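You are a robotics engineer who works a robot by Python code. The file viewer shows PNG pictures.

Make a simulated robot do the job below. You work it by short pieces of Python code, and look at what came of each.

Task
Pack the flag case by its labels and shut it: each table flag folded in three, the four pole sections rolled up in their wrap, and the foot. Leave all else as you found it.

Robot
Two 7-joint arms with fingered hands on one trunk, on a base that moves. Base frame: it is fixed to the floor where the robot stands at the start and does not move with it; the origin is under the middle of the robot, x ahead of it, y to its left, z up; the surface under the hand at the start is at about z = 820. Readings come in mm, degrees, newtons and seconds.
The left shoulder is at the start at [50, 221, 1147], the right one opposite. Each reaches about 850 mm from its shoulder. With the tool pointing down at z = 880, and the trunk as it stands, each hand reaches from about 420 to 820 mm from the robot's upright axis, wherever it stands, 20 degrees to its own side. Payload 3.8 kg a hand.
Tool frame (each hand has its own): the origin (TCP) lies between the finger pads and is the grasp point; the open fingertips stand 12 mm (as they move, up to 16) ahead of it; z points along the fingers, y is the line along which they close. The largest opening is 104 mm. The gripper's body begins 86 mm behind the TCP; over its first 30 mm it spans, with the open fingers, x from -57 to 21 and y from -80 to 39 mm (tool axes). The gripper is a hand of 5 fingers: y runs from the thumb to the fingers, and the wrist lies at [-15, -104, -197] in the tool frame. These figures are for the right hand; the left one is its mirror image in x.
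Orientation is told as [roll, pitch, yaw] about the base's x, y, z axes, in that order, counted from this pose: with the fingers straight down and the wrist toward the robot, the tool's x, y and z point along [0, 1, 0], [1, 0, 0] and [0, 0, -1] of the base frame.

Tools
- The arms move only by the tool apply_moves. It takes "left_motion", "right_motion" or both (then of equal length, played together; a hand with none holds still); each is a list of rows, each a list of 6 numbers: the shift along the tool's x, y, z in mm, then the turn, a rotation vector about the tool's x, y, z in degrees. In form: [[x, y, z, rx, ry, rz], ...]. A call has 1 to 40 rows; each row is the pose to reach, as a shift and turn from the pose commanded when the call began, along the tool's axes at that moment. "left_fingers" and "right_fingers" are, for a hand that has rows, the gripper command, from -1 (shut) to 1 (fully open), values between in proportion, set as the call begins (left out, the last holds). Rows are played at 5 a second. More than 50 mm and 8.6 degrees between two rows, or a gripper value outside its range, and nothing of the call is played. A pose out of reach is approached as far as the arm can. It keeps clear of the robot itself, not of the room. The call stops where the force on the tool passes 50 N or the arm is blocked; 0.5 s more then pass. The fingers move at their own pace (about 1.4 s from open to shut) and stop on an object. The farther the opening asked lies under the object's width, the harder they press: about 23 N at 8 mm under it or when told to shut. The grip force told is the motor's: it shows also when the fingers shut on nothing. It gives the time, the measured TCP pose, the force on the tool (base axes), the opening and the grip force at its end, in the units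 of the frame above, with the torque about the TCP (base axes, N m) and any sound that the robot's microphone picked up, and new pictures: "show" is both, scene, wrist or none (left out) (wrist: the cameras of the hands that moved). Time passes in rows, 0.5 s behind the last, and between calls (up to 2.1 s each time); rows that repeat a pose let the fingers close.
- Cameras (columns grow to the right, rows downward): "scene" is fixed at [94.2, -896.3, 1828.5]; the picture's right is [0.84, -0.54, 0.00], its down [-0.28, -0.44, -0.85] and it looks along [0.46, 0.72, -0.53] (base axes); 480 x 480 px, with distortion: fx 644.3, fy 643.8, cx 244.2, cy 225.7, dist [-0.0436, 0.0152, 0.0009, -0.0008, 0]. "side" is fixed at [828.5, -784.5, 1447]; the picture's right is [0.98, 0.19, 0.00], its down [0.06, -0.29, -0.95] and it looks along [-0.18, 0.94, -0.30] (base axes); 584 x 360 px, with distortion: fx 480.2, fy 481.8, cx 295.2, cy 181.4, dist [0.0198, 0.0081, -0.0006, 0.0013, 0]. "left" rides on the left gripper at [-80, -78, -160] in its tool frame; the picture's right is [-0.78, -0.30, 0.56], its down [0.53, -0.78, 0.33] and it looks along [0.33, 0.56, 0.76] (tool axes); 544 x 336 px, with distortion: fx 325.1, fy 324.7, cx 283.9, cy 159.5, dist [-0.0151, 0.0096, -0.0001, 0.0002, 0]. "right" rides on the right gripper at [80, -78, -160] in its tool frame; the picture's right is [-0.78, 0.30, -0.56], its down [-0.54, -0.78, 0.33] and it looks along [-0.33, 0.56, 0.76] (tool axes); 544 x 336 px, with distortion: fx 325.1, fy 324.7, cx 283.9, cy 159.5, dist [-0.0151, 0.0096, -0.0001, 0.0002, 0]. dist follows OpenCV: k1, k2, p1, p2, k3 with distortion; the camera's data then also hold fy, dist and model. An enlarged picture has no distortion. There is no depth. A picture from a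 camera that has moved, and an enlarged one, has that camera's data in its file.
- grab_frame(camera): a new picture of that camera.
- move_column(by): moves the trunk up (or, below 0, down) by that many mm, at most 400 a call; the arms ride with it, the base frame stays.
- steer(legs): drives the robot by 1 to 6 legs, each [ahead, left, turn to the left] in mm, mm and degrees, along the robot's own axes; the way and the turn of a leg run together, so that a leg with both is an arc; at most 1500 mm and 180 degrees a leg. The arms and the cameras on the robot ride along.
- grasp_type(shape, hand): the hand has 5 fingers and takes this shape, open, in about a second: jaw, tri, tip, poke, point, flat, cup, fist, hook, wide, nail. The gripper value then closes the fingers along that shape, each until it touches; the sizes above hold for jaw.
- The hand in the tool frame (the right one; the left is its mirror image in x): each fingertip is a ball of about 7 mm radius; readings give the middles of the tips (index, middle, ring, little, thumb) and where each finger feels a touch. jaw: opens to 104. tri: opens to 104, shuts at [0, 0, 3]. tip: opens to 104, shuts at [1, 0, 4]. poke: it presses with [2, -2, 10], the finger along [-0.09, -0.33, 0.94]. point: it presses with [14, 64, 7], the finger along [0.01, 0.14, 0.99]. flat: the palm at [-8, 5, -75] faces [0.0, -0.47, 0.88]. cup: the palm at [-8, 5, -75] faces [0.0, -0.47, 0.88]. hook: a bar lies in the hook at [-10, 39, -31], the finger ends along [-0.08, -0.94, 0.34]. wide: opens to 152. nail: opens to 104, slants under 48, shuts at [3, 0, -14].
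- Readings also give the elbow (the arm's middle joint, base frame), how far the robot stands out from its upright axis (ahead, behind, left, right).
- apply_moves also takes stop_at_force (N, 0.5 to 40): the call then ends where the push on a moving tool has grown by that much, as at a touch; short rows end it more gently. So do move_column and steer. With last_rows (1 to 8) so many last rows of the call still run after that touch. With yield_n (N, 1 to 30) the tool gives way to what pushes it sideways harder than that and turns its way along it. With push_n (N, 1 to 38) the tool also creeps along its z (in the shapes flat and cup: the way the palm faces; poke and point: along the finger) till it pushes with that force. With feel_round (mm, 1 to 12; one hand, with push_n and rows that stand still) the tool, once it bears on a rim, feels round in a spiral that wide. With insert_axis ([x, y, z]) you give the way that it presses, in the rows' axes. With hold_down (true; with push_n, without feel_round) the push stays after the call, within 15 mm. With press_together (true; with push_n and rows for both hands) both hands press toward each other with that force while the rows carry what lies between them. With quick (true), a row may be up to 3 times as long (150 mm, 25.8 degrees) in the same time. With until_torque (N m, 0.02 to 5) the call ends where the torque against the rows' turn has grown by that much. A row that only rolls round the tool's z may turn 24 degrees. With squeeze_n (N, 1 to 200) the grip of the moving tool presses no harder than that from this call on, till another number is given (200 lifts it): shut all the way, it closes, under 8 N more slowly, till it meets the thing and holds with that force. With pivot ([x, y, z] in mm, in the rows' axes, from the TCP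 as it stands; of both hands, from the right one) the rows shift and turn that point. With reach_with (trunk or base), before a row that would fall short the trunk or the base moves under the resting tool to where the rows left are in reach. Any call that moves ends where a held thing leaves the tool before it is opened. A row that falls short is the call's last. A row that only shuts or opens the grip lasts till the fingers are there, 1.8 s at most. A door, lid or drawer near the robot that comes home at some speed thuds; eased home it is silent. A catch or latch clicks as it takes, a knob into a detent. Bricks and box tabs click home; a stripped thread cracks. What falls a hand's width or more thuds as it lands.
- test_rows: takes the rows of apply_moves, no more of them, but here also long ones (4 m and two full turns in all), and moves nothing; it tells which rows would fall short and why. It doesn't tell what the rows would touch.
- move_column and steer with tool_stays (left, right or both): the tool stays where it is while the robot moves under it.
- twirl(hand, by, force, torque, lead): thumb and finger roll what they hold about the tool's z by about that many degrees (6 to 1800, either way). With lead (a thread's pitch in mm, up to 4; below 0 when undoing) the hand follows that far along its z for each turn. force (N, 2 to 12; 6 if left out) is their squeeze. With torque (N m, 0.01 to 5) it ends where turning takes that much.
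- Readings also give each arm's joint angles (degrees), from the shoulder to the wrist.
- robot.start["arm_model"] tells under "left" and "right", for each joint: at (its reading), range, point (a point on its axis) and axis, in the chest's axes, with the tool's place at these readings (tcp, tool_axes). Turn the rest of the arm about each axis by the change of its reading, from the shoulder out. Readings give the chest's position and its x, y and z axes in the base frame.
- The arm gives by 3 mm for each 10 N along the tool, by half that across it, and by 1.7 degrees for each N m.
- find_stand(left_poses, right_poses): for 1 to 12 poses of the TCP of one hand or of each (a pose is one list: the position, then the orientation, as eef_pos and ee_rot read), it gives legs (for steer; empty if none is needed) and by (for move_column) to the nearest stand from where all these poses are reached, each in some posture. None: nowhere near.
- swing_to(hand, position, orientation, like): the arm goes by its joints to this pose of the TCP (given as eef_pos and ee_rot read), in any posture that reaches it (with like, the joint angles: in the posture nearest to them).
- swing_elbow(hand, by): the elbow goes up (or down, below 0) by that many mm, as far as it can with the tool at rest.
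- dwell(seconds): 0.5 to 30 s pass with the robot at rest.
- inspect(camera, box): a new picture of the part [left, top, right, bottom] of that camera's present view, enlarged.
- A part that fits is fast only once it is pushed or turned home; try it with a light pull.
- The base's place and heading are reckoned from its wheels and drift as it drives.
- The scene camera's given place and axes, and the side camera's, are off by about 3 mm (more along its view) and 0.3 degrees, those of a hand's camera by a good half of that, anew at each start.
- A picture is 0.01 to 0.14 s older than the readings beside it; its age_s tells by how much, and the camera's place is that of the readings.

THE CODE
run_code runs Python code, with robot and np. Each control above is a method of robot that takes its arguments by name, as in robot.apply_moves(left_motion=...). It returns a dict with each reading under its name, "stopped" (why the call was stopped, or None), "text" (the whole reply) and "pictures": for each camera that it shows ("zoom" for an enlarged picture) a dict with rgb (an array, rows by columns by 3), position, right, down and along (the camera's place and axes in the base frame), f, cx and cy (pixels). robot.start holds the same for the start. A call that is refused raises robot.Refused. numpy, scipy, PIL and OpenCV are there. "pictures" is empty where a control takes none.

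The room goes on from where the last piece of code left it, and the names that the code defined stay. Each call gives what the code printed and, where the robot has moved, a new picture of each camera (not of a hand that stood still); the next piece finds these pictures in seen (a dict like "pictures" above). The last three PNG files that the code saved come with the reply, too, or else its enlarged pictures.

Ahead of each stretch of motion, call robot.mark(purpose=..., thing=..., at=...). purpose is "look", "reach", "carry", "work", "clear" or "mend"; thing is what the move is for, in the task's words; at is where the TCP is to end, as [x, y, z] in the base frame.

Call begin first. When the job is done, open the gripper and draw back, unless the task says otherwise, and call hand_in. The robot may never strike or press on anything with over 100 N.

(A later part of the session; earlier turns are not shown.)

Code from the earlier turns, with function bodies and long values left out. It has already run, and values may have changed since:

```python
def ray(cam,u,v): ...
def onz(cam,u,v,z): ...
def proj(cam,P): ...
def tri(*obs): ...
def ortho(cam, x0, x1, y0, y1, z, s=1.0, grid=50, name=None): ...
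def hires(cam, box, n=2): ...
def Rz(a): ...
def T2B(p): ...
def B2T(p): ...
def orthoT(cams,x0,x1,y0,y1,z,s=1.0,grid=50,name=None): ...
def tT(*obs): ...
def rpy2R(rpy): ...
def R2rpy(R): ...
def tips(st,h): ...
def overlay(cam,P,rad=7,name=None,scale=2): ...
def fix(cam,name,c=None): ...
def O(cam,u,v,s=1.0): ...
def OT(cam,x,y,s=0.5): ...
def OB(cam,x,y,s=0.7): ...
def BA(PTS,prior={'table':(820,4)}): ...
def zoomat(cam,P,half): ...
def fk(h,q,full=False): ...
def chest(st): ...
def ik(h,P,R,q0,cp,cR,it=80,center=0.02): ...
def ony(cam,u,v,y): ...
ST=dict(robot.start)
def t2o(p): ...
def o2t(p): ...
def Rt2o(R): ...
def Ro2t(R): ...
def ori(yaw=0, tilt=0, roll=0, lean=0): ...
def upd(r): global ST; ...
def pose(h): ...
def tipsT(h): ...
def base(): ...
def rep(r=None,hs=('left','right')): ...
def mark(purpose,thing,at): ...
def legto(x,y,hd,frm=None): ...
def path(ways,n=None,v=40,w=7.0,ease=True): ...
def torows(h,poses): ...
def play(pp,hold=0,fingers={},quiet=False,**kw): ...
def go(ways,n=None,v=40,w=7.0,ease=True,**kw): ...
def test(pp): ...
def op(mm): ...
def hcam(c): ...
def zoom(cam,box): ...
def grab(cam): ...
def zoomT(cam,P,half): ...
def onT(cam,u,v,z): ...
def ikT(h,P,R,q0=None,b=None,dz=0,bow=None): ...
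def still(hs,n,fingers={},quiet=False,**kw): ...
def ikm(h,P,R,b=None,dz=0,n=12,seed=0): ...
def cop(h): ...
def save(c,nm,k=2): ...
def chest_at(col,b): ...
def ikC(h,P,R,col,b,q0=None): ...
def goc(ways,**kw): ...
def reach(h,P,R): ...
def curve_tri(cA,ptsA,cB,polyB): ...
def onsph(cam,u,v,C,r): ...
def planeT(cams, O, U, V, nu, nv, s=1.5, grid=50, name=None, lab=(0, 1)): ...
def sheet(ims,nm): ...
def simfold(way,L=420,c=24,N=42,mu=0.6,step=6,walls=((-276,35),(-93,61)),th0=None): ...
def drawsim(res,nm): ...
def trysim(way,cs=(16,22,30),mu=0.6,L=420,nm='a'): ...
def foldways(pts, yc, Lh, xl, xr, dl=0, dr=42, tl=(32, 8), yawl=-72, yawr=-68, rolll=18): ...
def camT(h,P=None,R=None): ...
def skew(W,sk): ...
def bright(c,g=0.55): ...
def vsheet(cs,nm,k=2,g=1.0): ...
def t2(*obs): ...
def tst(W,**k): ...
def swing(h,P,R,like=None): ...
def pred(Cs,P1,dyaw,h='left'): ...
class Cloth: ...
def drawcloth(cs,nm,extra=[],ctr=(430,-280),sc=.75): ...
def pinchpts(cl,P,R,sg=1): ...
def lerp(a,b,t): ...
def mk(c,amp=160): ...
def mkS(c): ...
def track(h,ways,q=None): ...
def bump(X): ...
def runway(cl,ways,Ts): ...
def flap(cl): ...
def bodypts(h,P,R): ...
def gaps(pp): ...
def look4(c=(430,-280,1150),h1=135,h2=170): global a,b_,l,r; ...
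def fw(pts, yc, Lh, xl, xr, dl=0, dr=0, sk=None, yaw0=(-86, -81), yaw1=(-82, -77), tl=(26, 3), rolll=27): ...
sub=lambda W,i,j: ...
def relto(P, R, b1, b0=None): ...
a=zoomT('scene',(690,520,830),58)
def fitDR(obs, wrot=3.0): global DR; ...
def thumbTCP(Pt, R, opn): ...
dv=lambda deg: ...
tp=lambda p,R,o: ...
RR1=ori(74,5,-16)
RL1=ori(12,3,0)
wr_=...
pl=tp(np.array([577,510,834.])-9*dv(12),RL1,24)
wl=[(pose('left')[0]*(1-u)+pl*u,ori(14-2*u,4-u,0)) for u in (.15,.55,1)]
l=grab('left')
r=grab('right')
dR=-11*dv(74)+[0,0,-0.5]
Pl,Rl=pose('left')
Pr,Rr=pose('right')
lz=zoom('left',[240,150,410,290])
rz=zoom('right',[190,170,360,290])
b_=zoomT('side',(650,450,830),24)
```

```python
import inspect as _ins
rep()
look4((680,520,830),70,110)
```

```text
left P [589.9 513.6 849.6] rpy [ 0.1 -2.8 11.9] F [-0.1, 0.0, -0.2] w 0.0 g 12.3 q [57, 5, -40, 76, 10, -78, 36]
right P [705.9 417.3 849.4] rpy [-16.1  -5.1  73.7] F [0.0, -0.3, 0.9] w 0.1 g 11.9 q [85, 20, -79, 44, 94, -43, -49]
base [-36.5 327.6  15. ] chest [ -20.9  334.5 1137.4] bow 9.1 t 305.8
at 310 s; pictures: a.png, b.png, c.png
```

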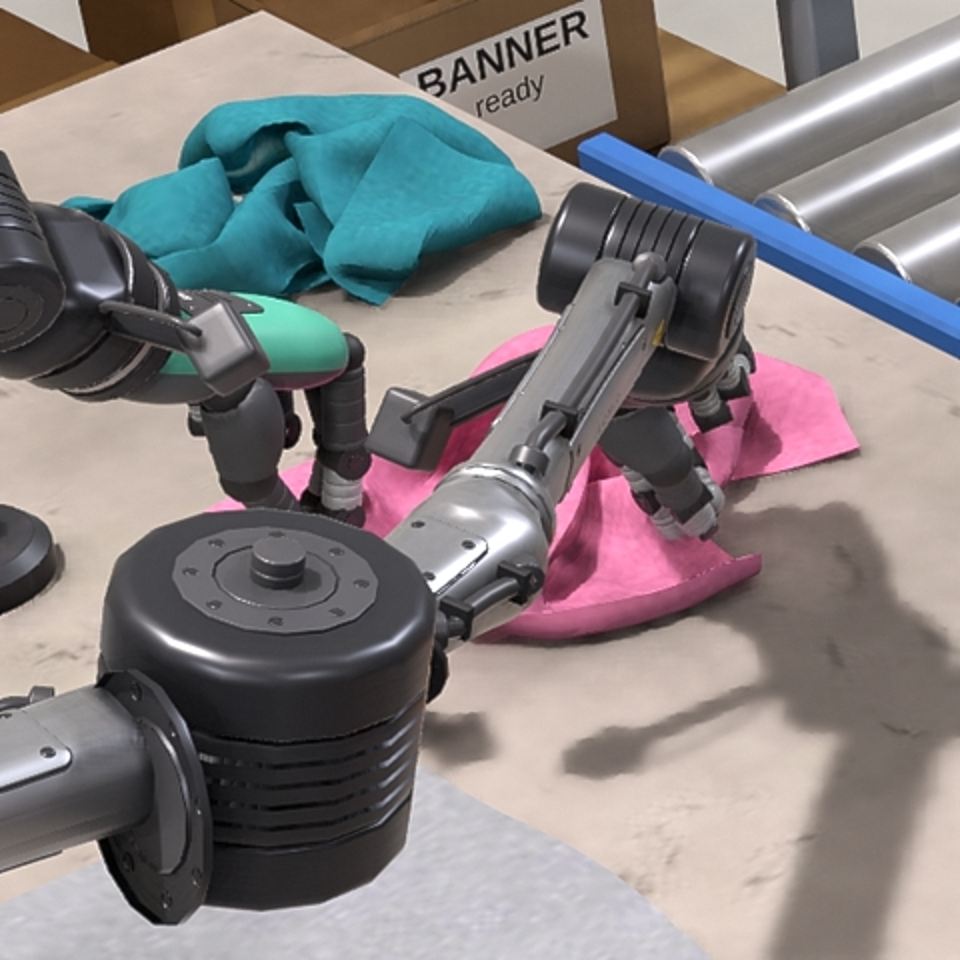

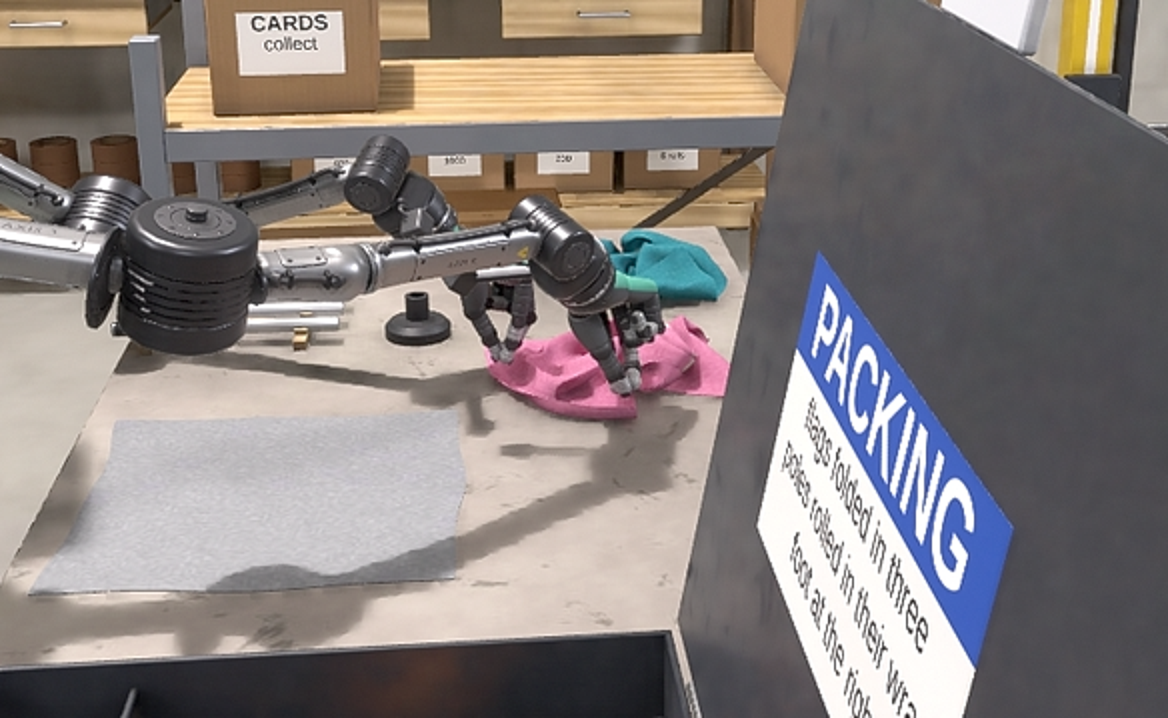

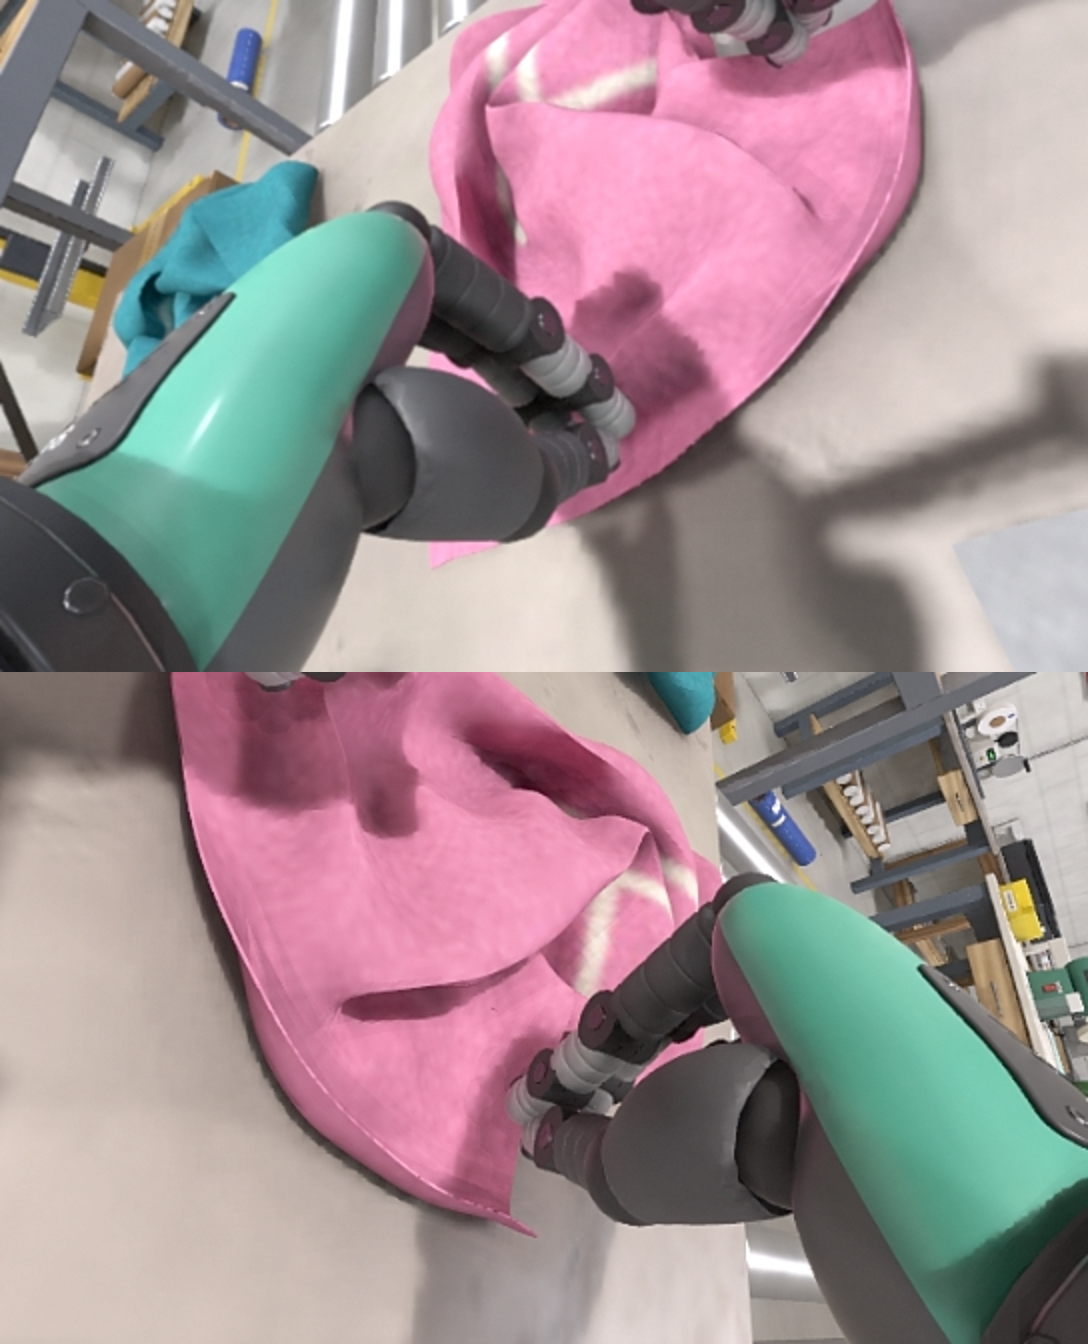

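```python
for uv in [(432,567),(500,543),(560,520),(620,495),(700,440),(780,365),(850,280),(430,545),(432,355),(445,392)]:
    print(uv, np.round(onT(l,uv[0]/2,uv[1]/2,821.5),0))
print('P2 top', t2((a,760,556),(r,536,1236-672)))
print('P2 foot', t2((a,757,578),(b_,634,418)))
```

```text
(432, 567) [573. 601. 822.]
(500, 543) [575. 568. 822.]
(560, 520) [577. 542. 822.]
(620, 495) [579. 518. 822.]
(700, 440) [589. 487. 822.]
(780, 365) [603. 458. 822.]
(850, 280) [621. 432. 822.]
(430, 545) [581. 602. 822.]
(432, 355) [662. 601. 822.]
(445, 392) [642. 594. 822.]
P2 top (array([716.6, 383.4, 836. ]), [0.7, 0.7])
P2 foot (array([715. , 385.6, 824.7]), [0.5, 0.5])
at 310 s; pictures: none, as the robot has not moved
```

```python
print(np.round(tipsT('left')))
print(ST['left_joint angles'],ST['right_joint angles'])
am=robot.start['arm_model']
for h in ('left','right'):
    print(h,[j['range'] for j in (am[h]['joints'] if 'joints' in am[h] else am[h])] if not isinstance(am[h],dict) or 'joints' in am[h] else list(am[h].keys()))
L0=((617,575,833.5),ori(0,-2.5,0))
for yaw,roll in [(-35,40),(-45,45),(-20,30),(-50,30),(-30,55)]:
    print('L',yaw,roll,track('left',[((617,575,850),ori(0,-2.5,0)),L0,((612,560,950),ori(-5,0,5)),((600,470,1200),ori(yaw,0,roll))]))
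for yaw in (-30,-45,-60):
    print('R',yaw,track('right',[((640,340,930),ori(35,5,15)),((560,360,960),ori(yaw,0,80)),((630,460,935),ori(yaw,0,80))]))
```

```text
[[594. 506. 846.]
 [592. 523. 845.]
 [576. 536. 912.]
 [572. 546. 917.]
 [585. 513. 846.]]
[56.7, 5.2, -40.4, 75.9, 10.5, -77.5, 35.5] [85.2, 19.6, -78.8, 43.7, 94.0, -43.0, -48.6]
left ['at', 'range', 'point', 'axis', 'slides', 'tcp', 'tool_axes']
right ['at', 'range', 'point', 'axis', 'slides', 'tcp', 'tool_axes']
L -35 40 ([119, 8, -77, 66, 62, -77, -5], 0, array([ 222.,  640., 1236.]))
L -45 45 ([115, 13, -74, 73, 60, -73, -13], 0, array([ 219.,  665., 1220.]))
L -20 30 ([122, 1, -80, 52, 67, -82, 6], 0, array([ 225.,  601., 1251.]))
L -50 30 ([116, 10, -70, 60, 77, -74, -24], 0, array([ 222.,  653., 1224.]))
L -30 55 ([119, 6, -82, 72, 47, -81, 1], 0, array([ 226.,  629., 1234.]))
R -30 ([26, 2, -20, 96, -17, -32, 108], 0, array([184., 159., 861.]))
R -45 ([27, -3, -25, 94, -47, -44, 132], 0, array([178., 188., 863.]))
R -60 ([33, -6, -33, 86, -61, -63, 148], 0, array([198., 209., 878.]))
at 310 s; pictures: none, as the robot has not moved
```

```python
print(am['left']['range']);print(am['right']['range'])
for yaw,tilt,roll in [(-30,0,65),(-45,0,65),(-45,0,55),(-30,0,55),(-20,0,70),(-45,-15,70),(-45,15,70)]:
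    print('R',yaw,tilt,roll,track('right',[((640,340,930),ori(35,5,15)),((560,360,980),ori(yaw,tilt,roll)),((630,460,945),ori(yaw,tilt,roll))]))
```

```text
[[-66.0, 170.0], [-23.0, 147.0], [-147.0, 147.0], [2.0, 144.0], [-164.0, 164.0], [-115.0, 115.0], [-172.0, 172.0]]
[[-66.0, 170.0], [-23.0, 147.0], [-147.0, 147.0], [2.0, 144.0], [-164.0, 164.0], [-115.0, 115.0], [-172.0, 172.0]]
R -30 0 65 ([36, 8, -26, 99, -9, -54, 102], 0, array([230., 142., 883.]))
R -45 0 65 ([37, 2, -30, 96, -30, -65, 117], 0, array([224., 178., 884.]))
R -45 0 55 ([43, 2, -32, 94, -23, -76, 111], 0, array([250., 182., 903.]))
R -30 0 55 ([43, 10, -30, 97, -5, -66, 99], 0, array([258., 142., 904.]))
R -20 0 70 ([34, 12, -23, 97, 7, -42, 92], 0, array([229., 120., 883.]))
R -45 -15 70 ([35, 0, -25, 97, -22, -64, 123], 0, array([218., 183., 881.]))
R -45 15 70 ([32, 2, -32, 94, -48, -53, 122], 0, array([205., 172., 872.]))
at 310 s; pictures: none, as the robot has not moved
```

```python
mark('reach','pink table flag, near left corner',(617,575,838))
W={'left':[((606,555,856),ori(4,0,0)),((617,575,840),ori(0,-2.5,0))],
   'right':[((685,385,890),ori(64,5,-8)),((640,335,950),ori(45,5,10))]}
pp=path(W,v=35,w=7);print(gaps(pp),len(pp['left']))
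res=goc(W,v=35,w=7,hold=1,fingers={'left':op(47),'right':op(46)})
print(np.round(tipsT('left')))
look4((640,540,830),55,80)
```

```text
[31, 53, 78, 100, 123, 142, 150, 150] 8
  | left joints allow a turn about the tool's z of: [40.0, -60.0]
  | right joints allow a turn about the tool's z of: [130.0, -50.0]
left P [617.4 575.5 839. ] rpy [0.  1.9 0.2] F [-1.0, -0.4, -0.1] w 47.6 g 0.1 q [64, 7, -36, 60, 26, -70, 12]
right P [640.6 333.6 950.1] rpy [10.1 -5.1 45.3] F [0.2, -0.5, -0.6] w 45.0 g 0.0 q [93, 46, -80, 76, 95, -52, -1]
base [-36.5 327.6  15. ] chest [ -20.9  334.5 1137.2] bow 9.2 t 311.9
[[647. 566. 834.]
 [648. 583. 835.]
 [612. 601. 895.]
 [611. 612. 901.]
 [585. 575. 837.]]
at 312 s; pictures: scene, right, left, side, a.png, b.png, c.png
```

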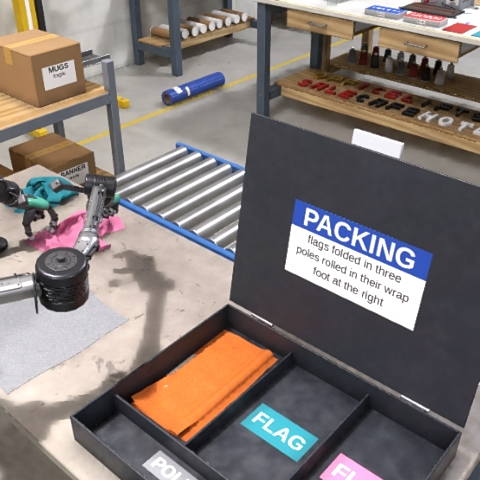

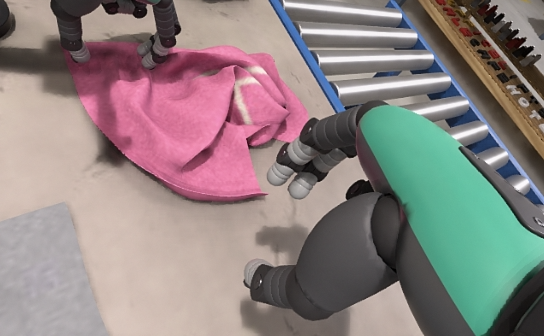

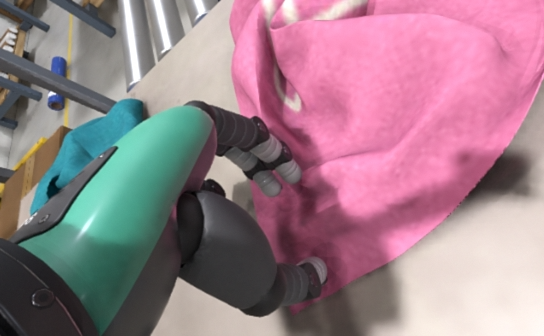

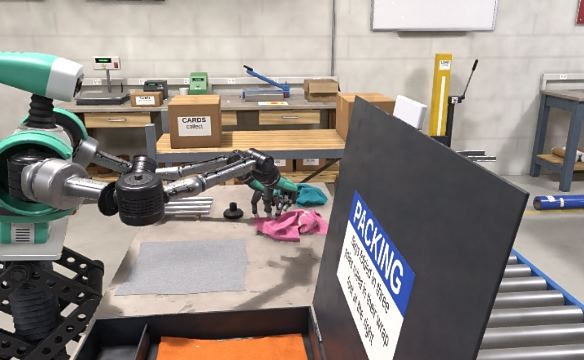

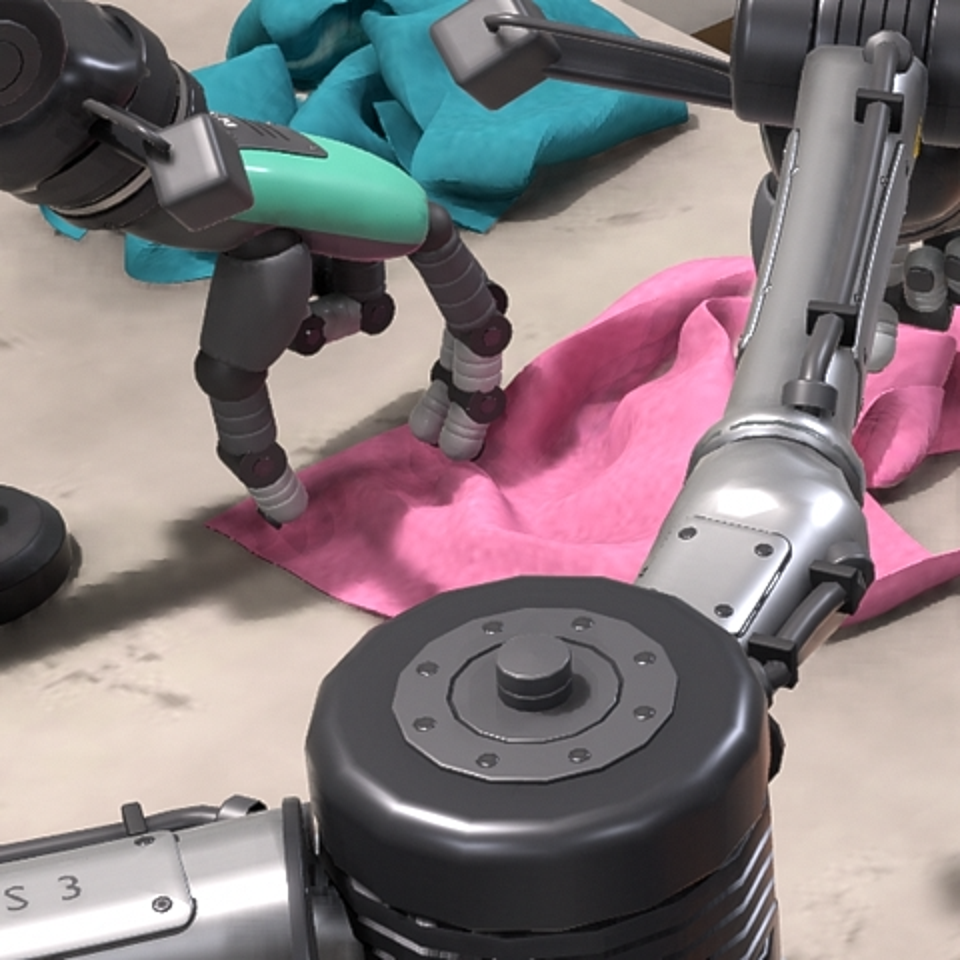

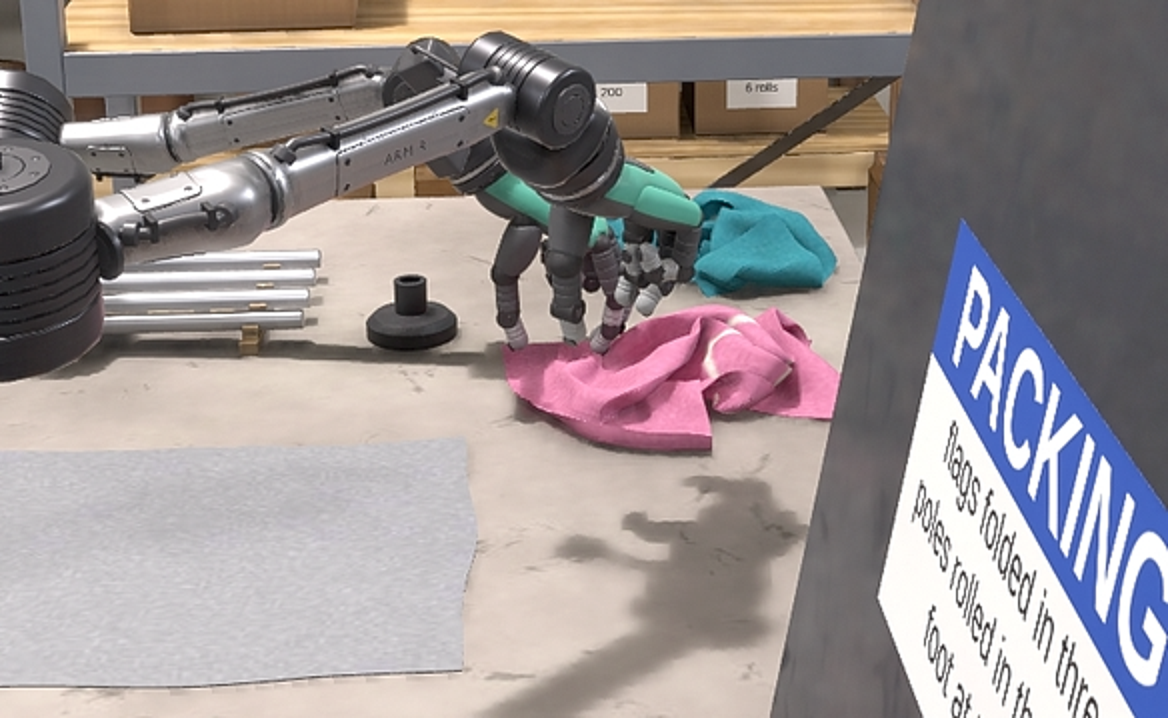

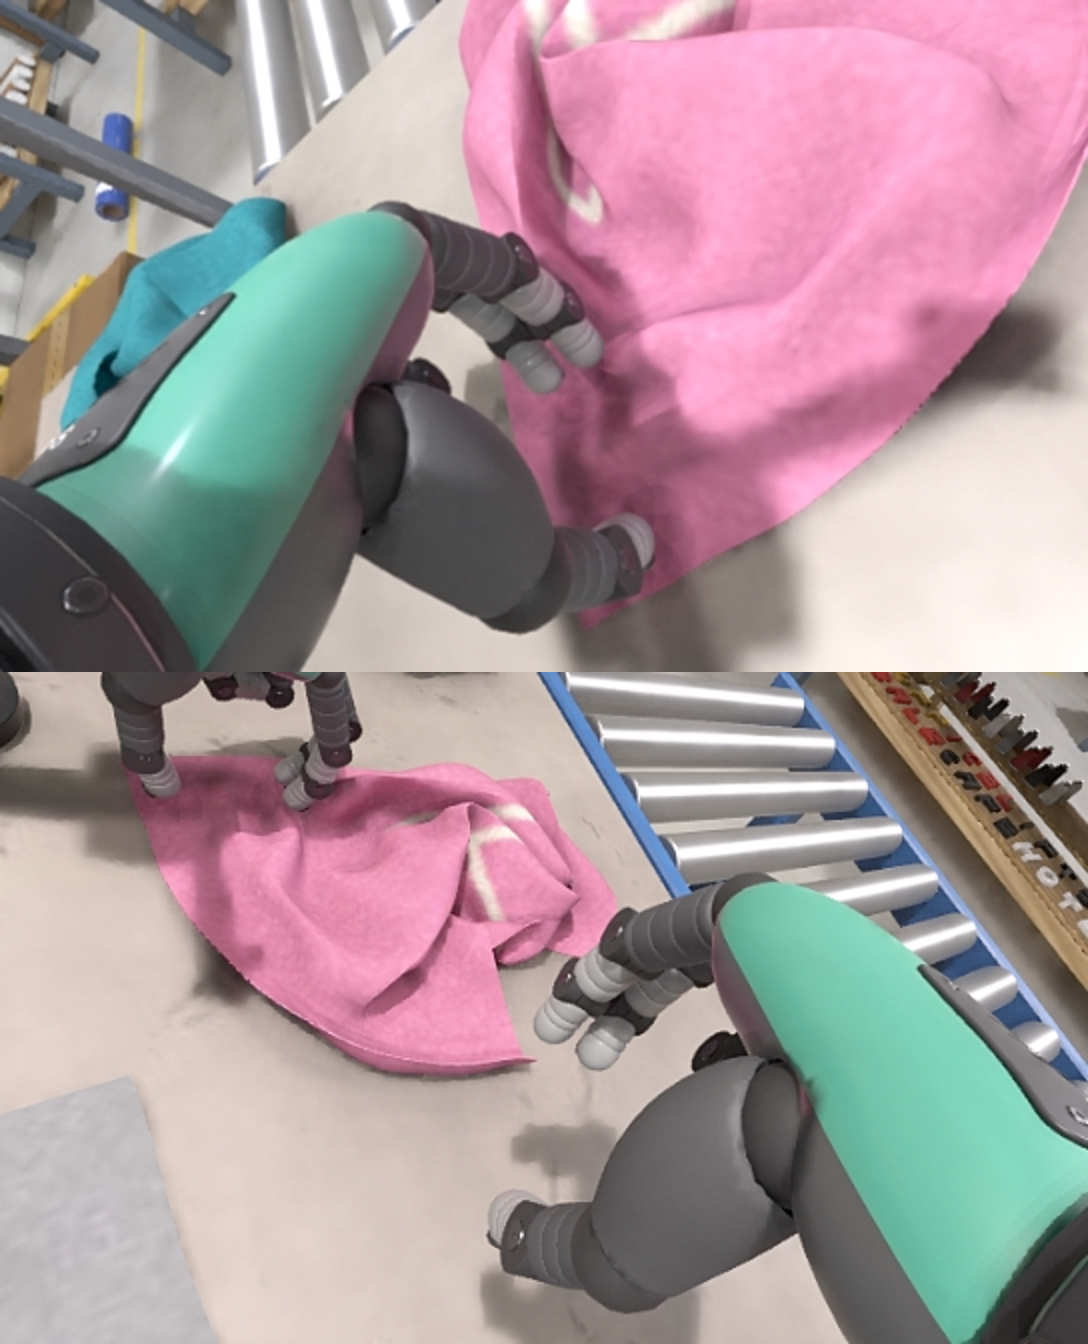

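```python
mark('reach','pink table flag, near left corner',(619,575,832))
P,R=pose('left')
pp={'left':[(np.array([619,575,835.]),ori(0,-2.5,0))]+[(np.array([619,575,833.]),ori(0,-2.5,0))]*4}
res=play(pp,push_n=6.5)
print(np.round(tipsT('left'),1)); print([x for x in res['text'].split('\n') if 'touch' in x][:3])
```

```text
| left_mean force: [-0.7, 0.39, 8.09]
  | right_mean force: [-0.14, 0.09, 0.01]
  | left joints allow a turn about the tool's z of: [40.0, -60.0]
left P [619.4 573.2 834.2] rpy [-0.1  1.9  0.2] F [-0.7, 0.8, 7.3] w 46.7 g 0.0 q [64, 6, -36, 58, 26, -69, 12]
base [-36.5 327.6  15. ] chest [ -22.   333.3 1137.4] bow 9.1 t 313.5
[[649.3 564.  829.3]
 [650.3 582.  829.4]
 [614.4 599.1 889.8]
 [613.1 609.5 895.8]
 [587.1 573.2 832.2]]
[]
at 314 s; pictures: scene, left, side
```

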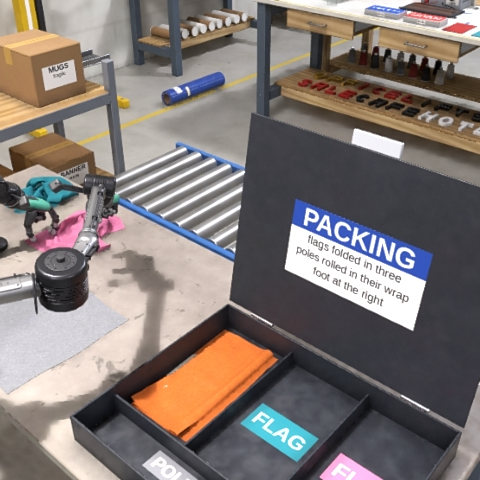

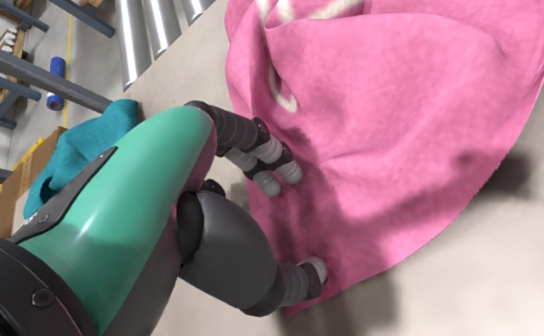

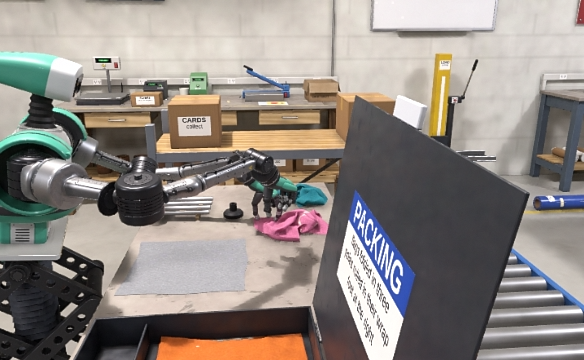

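```python
print(res['text'][:1800])
print([k for k in ST.keys() if 'left' in k])
```

```text
clock: 313.5
left_eef_pos: [427.4, 730.4, 834.2]
left_ee_rot: [-0.1, 1.9, 16.9]
left_ft_force: [-0.7, 0.8, 7.3]
left_mean force: [-0.7, 0.39, 8.09]
left_wrist_torque: [0.0, -0.23, 0.05]
left_gripper_width: 46.7
left_gripper_force: 0.0
left_shape: tri
left_fingertips: [[-9.3, 30.0, 3.9], [8.7, 31.0, 3.8], [25.8, -6.8, -55.5], [36.2, -8.2, -61.4], [0.1, -32.2, 3.1]]
left_joint angles: [64.2, 6.5, -35.6, 57.8, 26.1, -68.9, 12.0]
left_elbow: [6.3, 672.7, 982.1]
right_eef_pos: [516.6, 508.5, 950.2]
right_ee_rot: [10.0, -5.1, 62.0]
right_ft_force: [-0.1, -0.4, 0.1]
right_mean force: [-0.14, 0.09, 0.01]
right_wrist_torque: [-0.01, -0.04, -0.02]
right_gripper_width: 45.0
right_gripper_force: 0.0
right_shape: tri
right_fingertips: [[8.7, 30.2, 4.1], [-8.2, 29.4, 4.1], [-25.0, -7.3, -54.9], [-36.8, -9.0, -61.4], [-0.1, -30.2, 2.8]]
right_joint angles: [92.7, 45.6, -80.0, 76.2, 94.9, -52.3, -0.8]
right_elbow: [319.1, 105.1, 1112.7]
left joints allow a turn about the tool's z of: [40.0, -60.0]
trunk travel left (down, up): [-211.0, 245.0]
robot x, y, heading: [-130.2, 306.5, 31.7]
stands out: [766.0, 355.0, 360.0, 479.0]
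chest position: [-117.9, 316.1, 1137.4]
chest axes: [[0.8416, 0.5165, -0.1581], [-0.523, 0.8523, 0.0], [0.1348, 0.0827, 0.9874]]
['left_eef_pos', 'left_ee_rot', 'left_ft_force', 'left_wrist_torque', 'left_gripper_width', 'left_gripper_force', 'left_shape', 'left_fingertips', 'left_joint angles', 'left_elbow', 'trunk travel left (down, up)', "left joints allow a turn about the tool's z of", 'left_mean force', 'left_touch', 'left hand out of reach, approached as far as the arm can']
at 314 s; pictures: none, as the robot has not moved
```

```python
res=upd(robot.apply_moves(left_motion=[[0,0,0,-1,0,0],[0,0,0,-2,0,0],[0,0,0,-2,0,0]],push_n=6.5))
rep(res,['left']);print(ST['left_wrist_torque'],np.round(tipsT('left'),1)[[0,1,4]]);print([x for x in res['text'].split('\n') if 'touch' in x][:3])
```

```text
| left joints allow a turn about the tool's z of: [40.0, -60.0]
left P [619.6 573.5 832.1] rpy [-0.2  0.2 -0. ] F [-0.8, 0.1, 5.6] w 47.9 g 0.1 q [63, 7, -36, 60, 26, -68, 12]
base [-36.5 327.6  15. ] chest [ -21.8  333.2 1137.4] bow 9.1 t 314.4
[0.01, -0.17, -0.03] [[651.1 564.7 828.4]
 [651.3 581.1 828. ]
 [587.4 573.6 829.1]]
[]
at 314 s; pictures: scene, side
```

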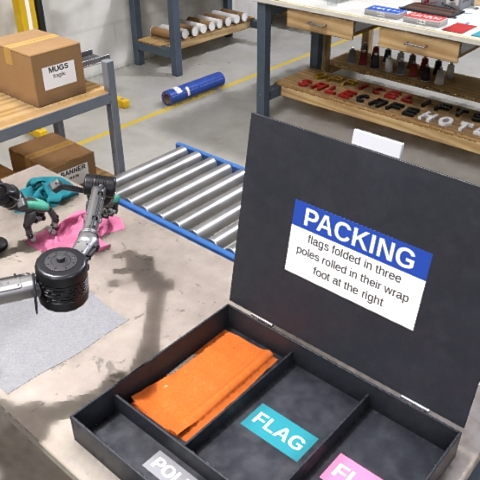

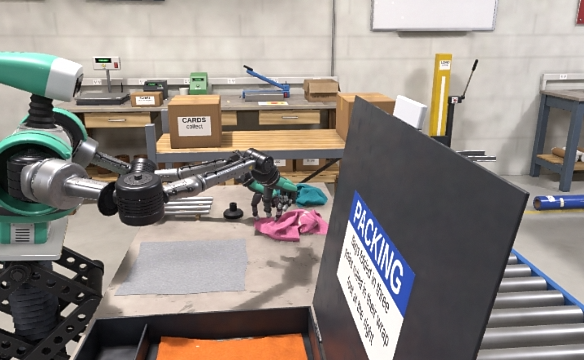

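```python
res=upd(robot.apply_moves(left_motion=[[0,0,0,-1.2,0,0],[0,0,0,-1.5,0,0]]+[[0,0,0,-1.5,0,0]]*4,push_n=6.5,left_fingers=-1,squeeze_n=12))
rep(res,['left']);print(ST['left_wrist_torque'],np.round(tipsT('left'),1)[[0,1,4]]);print([x for x in res['text'].split('\n') if 'touch' in x][:3])
look4((620,560,830),40,50)
```

```text
| left_mean force: [-0.21, 0.03, 5.74]
  | left_touch: [-, -, -, -, [-2.7, -20.9, 12.1]]
  | right_mean force: [0.02, 0.26, 0.09]
  | left joints allow a turn about the tool's z of: [50.0, -70.0]
left P [619.4 573.1 832. ] rpy [-0.4 -1.1 -0.1] F [0.6, -0.2, 6.6] w 10.7 g 0.1 q [62, 8, -35, 62, 25, -67, 13]
base [-36.5 327.6  15. ] chest [ -21.6  333.2 1137.4] bow 9.1 t 316.1
[-0.04, -0.03, 0.03] [[628.5 564.4 827.5]
 [625.9 580.4 828.1]
 [602.5 573.  829. ]]
['left_touch: [-, -, -, -, [-2.7, -20.9, 12.1]]']
at 317 s; pictures: scene, left, side, a.png, b.png, c.png
```

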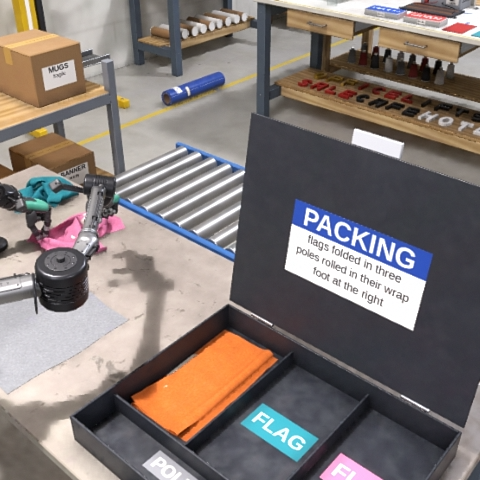

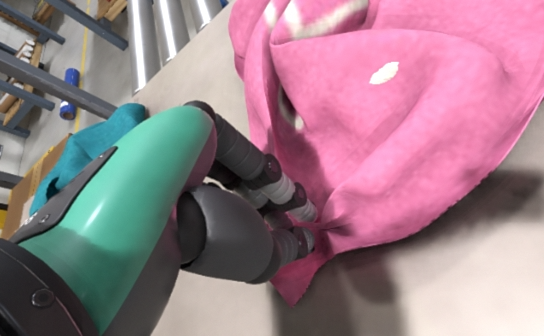

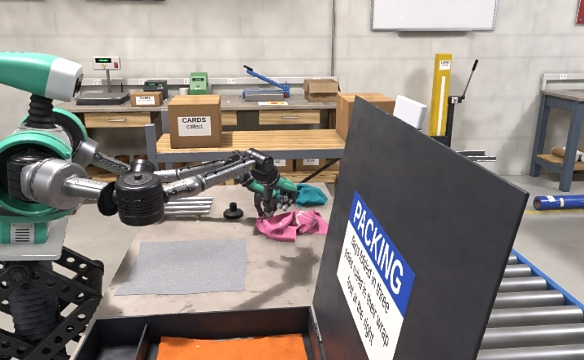

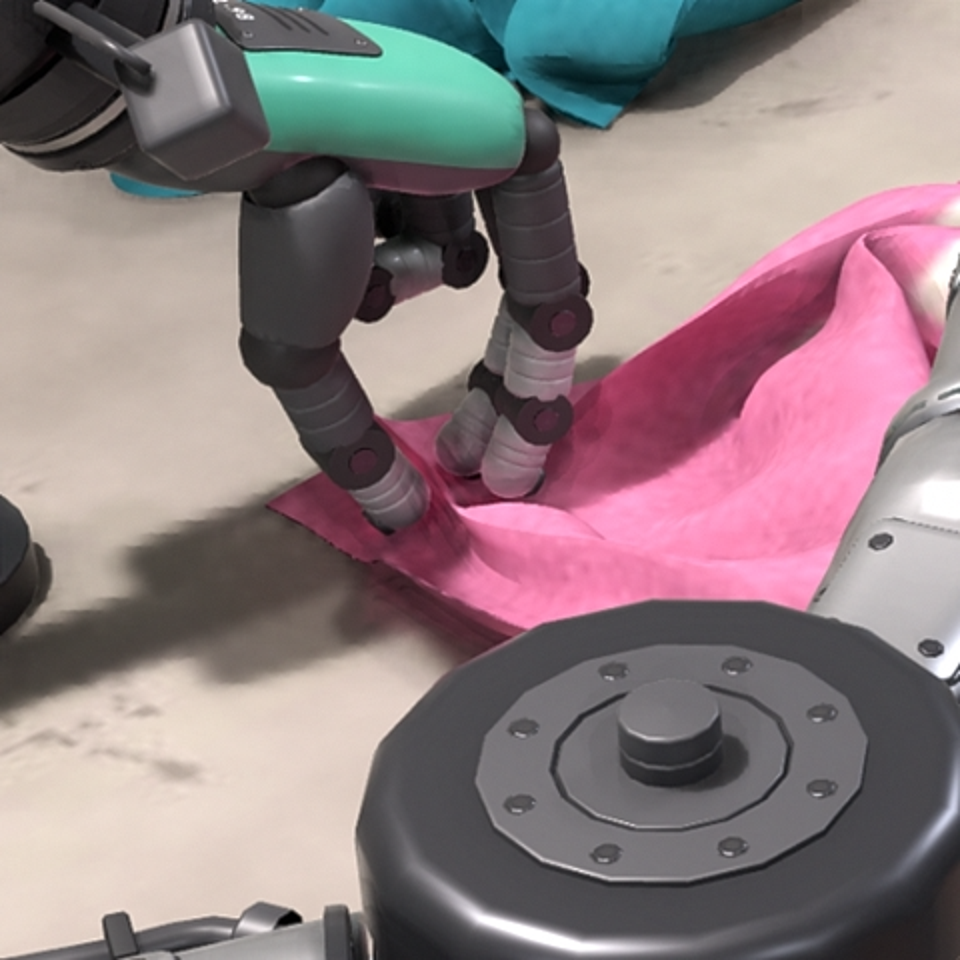

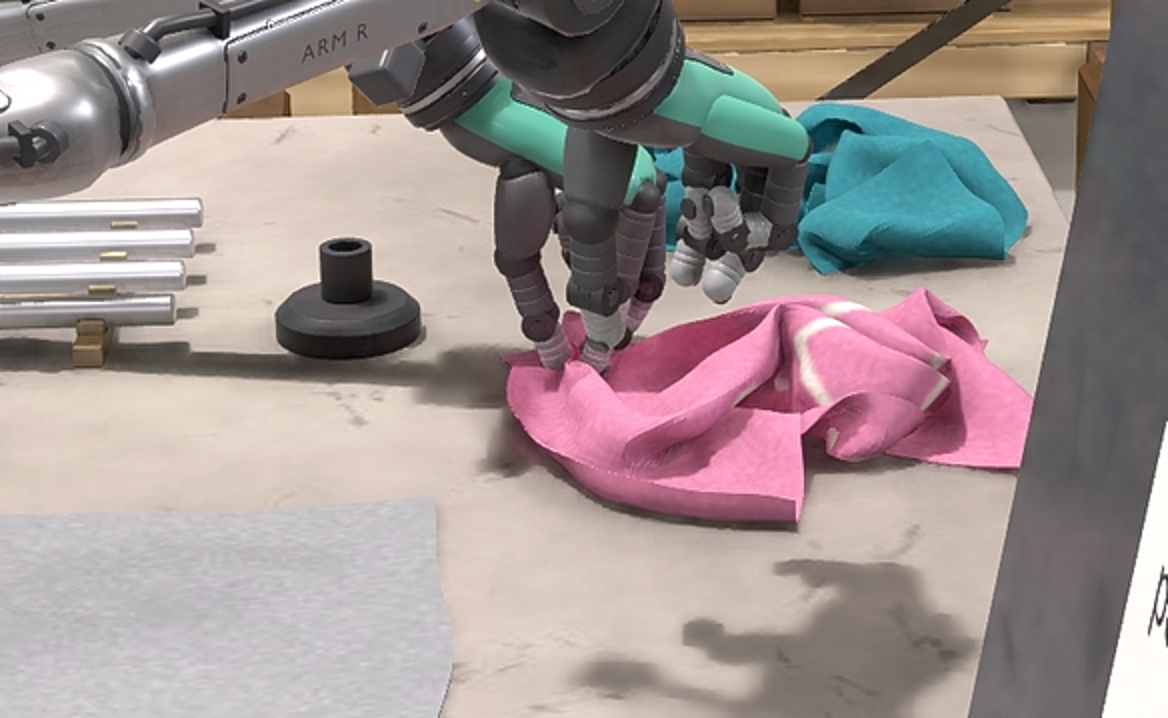

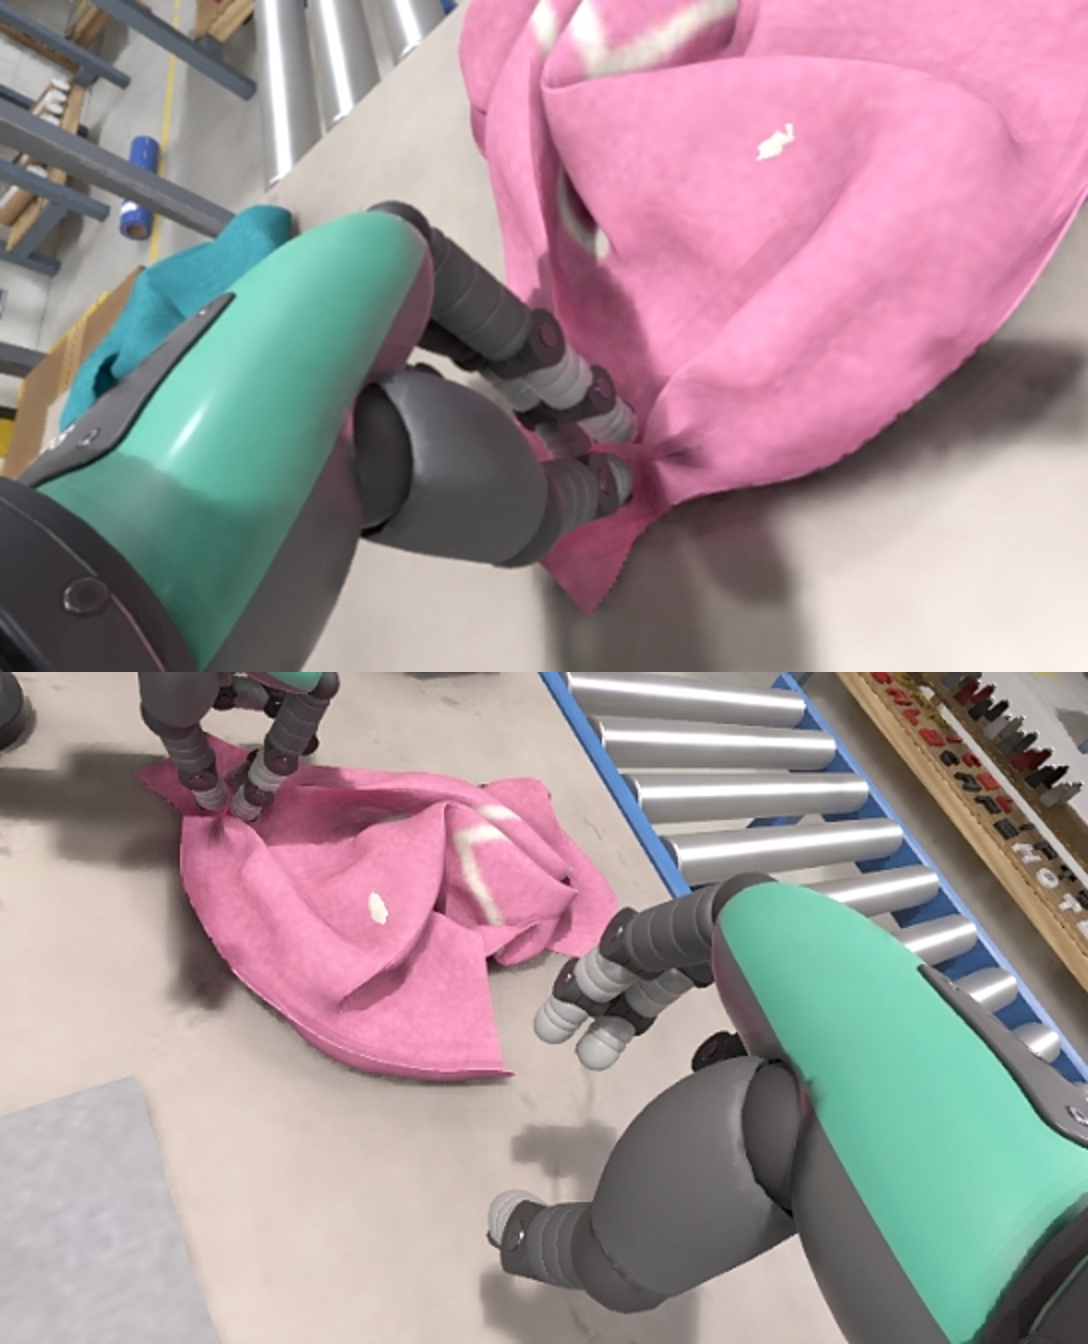

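```python
res=upd(robot.apply_moves(left_motion=[[0,0,0,0,0,0]]*3,push_n=4,left_fingers=-1,squeeze_n=12))
rep(res,['left']);print(ST['left_wrist_torque'],np.round(tipsT('left'),1)[[0,1,4]]);print([x for x in res['text'].split('\n') if 'touch' in x][:3])
a=zoomT('scene',(620,570,835),25);save(a,'a')
```

```text
| left_mean force: [-0.47, 0.04, 5.27]
  | left_touch: [-, -, -, -, [-3.1, -15.8, 13.5]]
  | right_mean force: [0.04, -0.14, 0.27]
  | left joints allow a turn about the tool's z of: [50.0, -70.0]
left P [617.8 572.5 833.5] rpy [-0.3 -0.9 -0.1] F [-0.4, -0.5, 4.8] w 0.0 g 12.4 q [62, 8, -36, 62, 25, -67, 13]
base [-36.5 327.6  15. ] chest [ -21.5  333.3 1137.4] bow 9.1 t 318.5
[-0.01, 0.07, 0.0] [[618.3 564.3 829.4]
 [618.9 579.1 828.6]
 [605.8 574.1 829.3]]
['left_touch: [-, -, -, -, [-3.1, -15.8, 13.5]]']
at 319 s; pictures: scene, side, a.png
```

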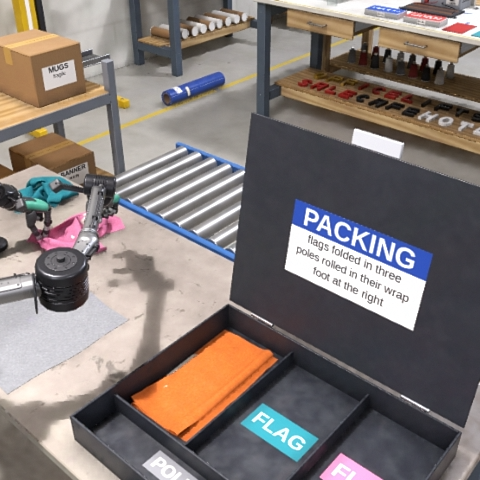

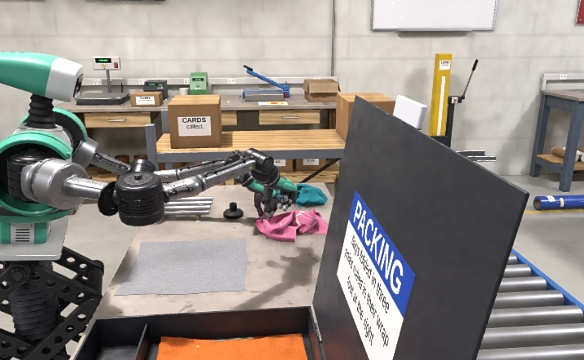

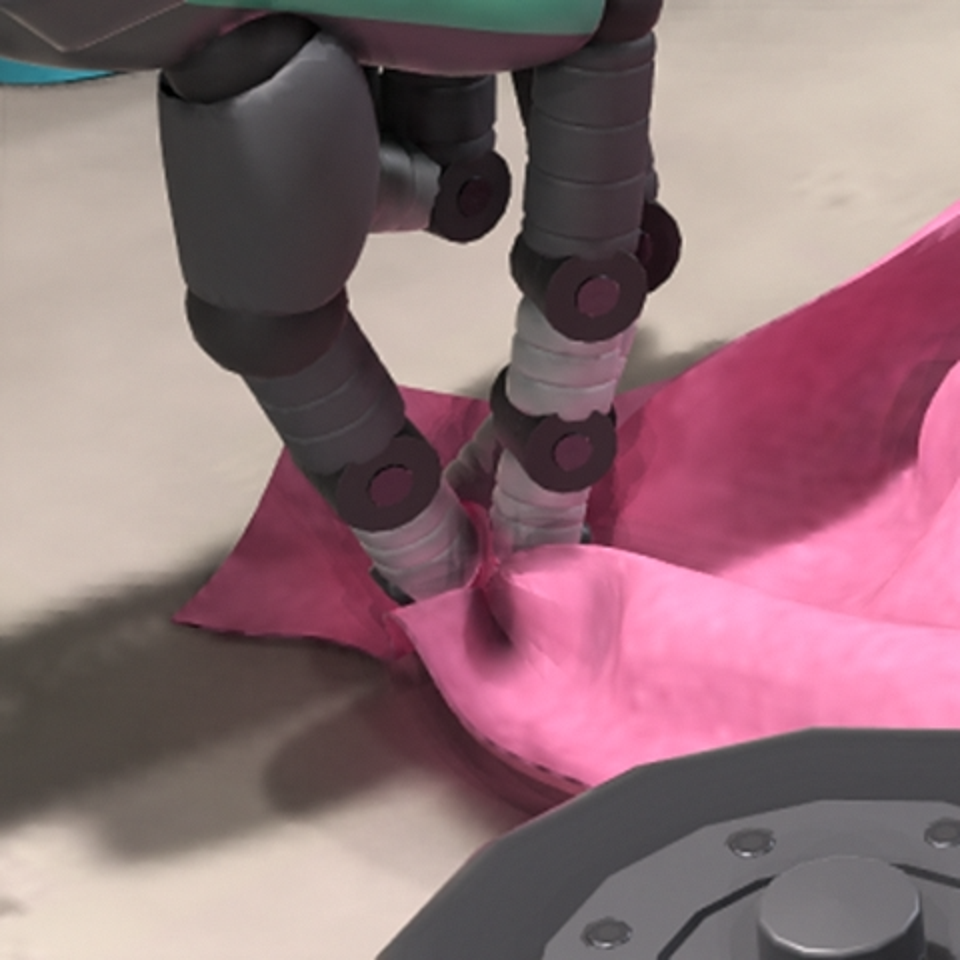

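```python
mark('carry','pink table flag',(618,573,905))
res=upd(robot.move_column(by=70));rep(res)
look4((640,540,860),55,80)
```

```text
left P [617.9 573.  900. ] rpy [-0.1 -0.8 -0.1] F [0.0, -0.1, 0.3] w 0.0 g 12.0 q [58, 0, -25, 52, 18, -64, 5]
right P [ 641.2  336.1 1018.7] rpy [10.3 -5.  45.2] F [0.0, 0.0, -0.4] w 45.2 g 0.1 q [68, 33, -44, 68, 72, -68, -7]
base [-36.6 327.6  15. ] chest [ -42.8  328.1 1209.3] bow 4.7 t 319.9
at 320 s; pictures: scene, right, left, side, a.png, b.png, c.png
```

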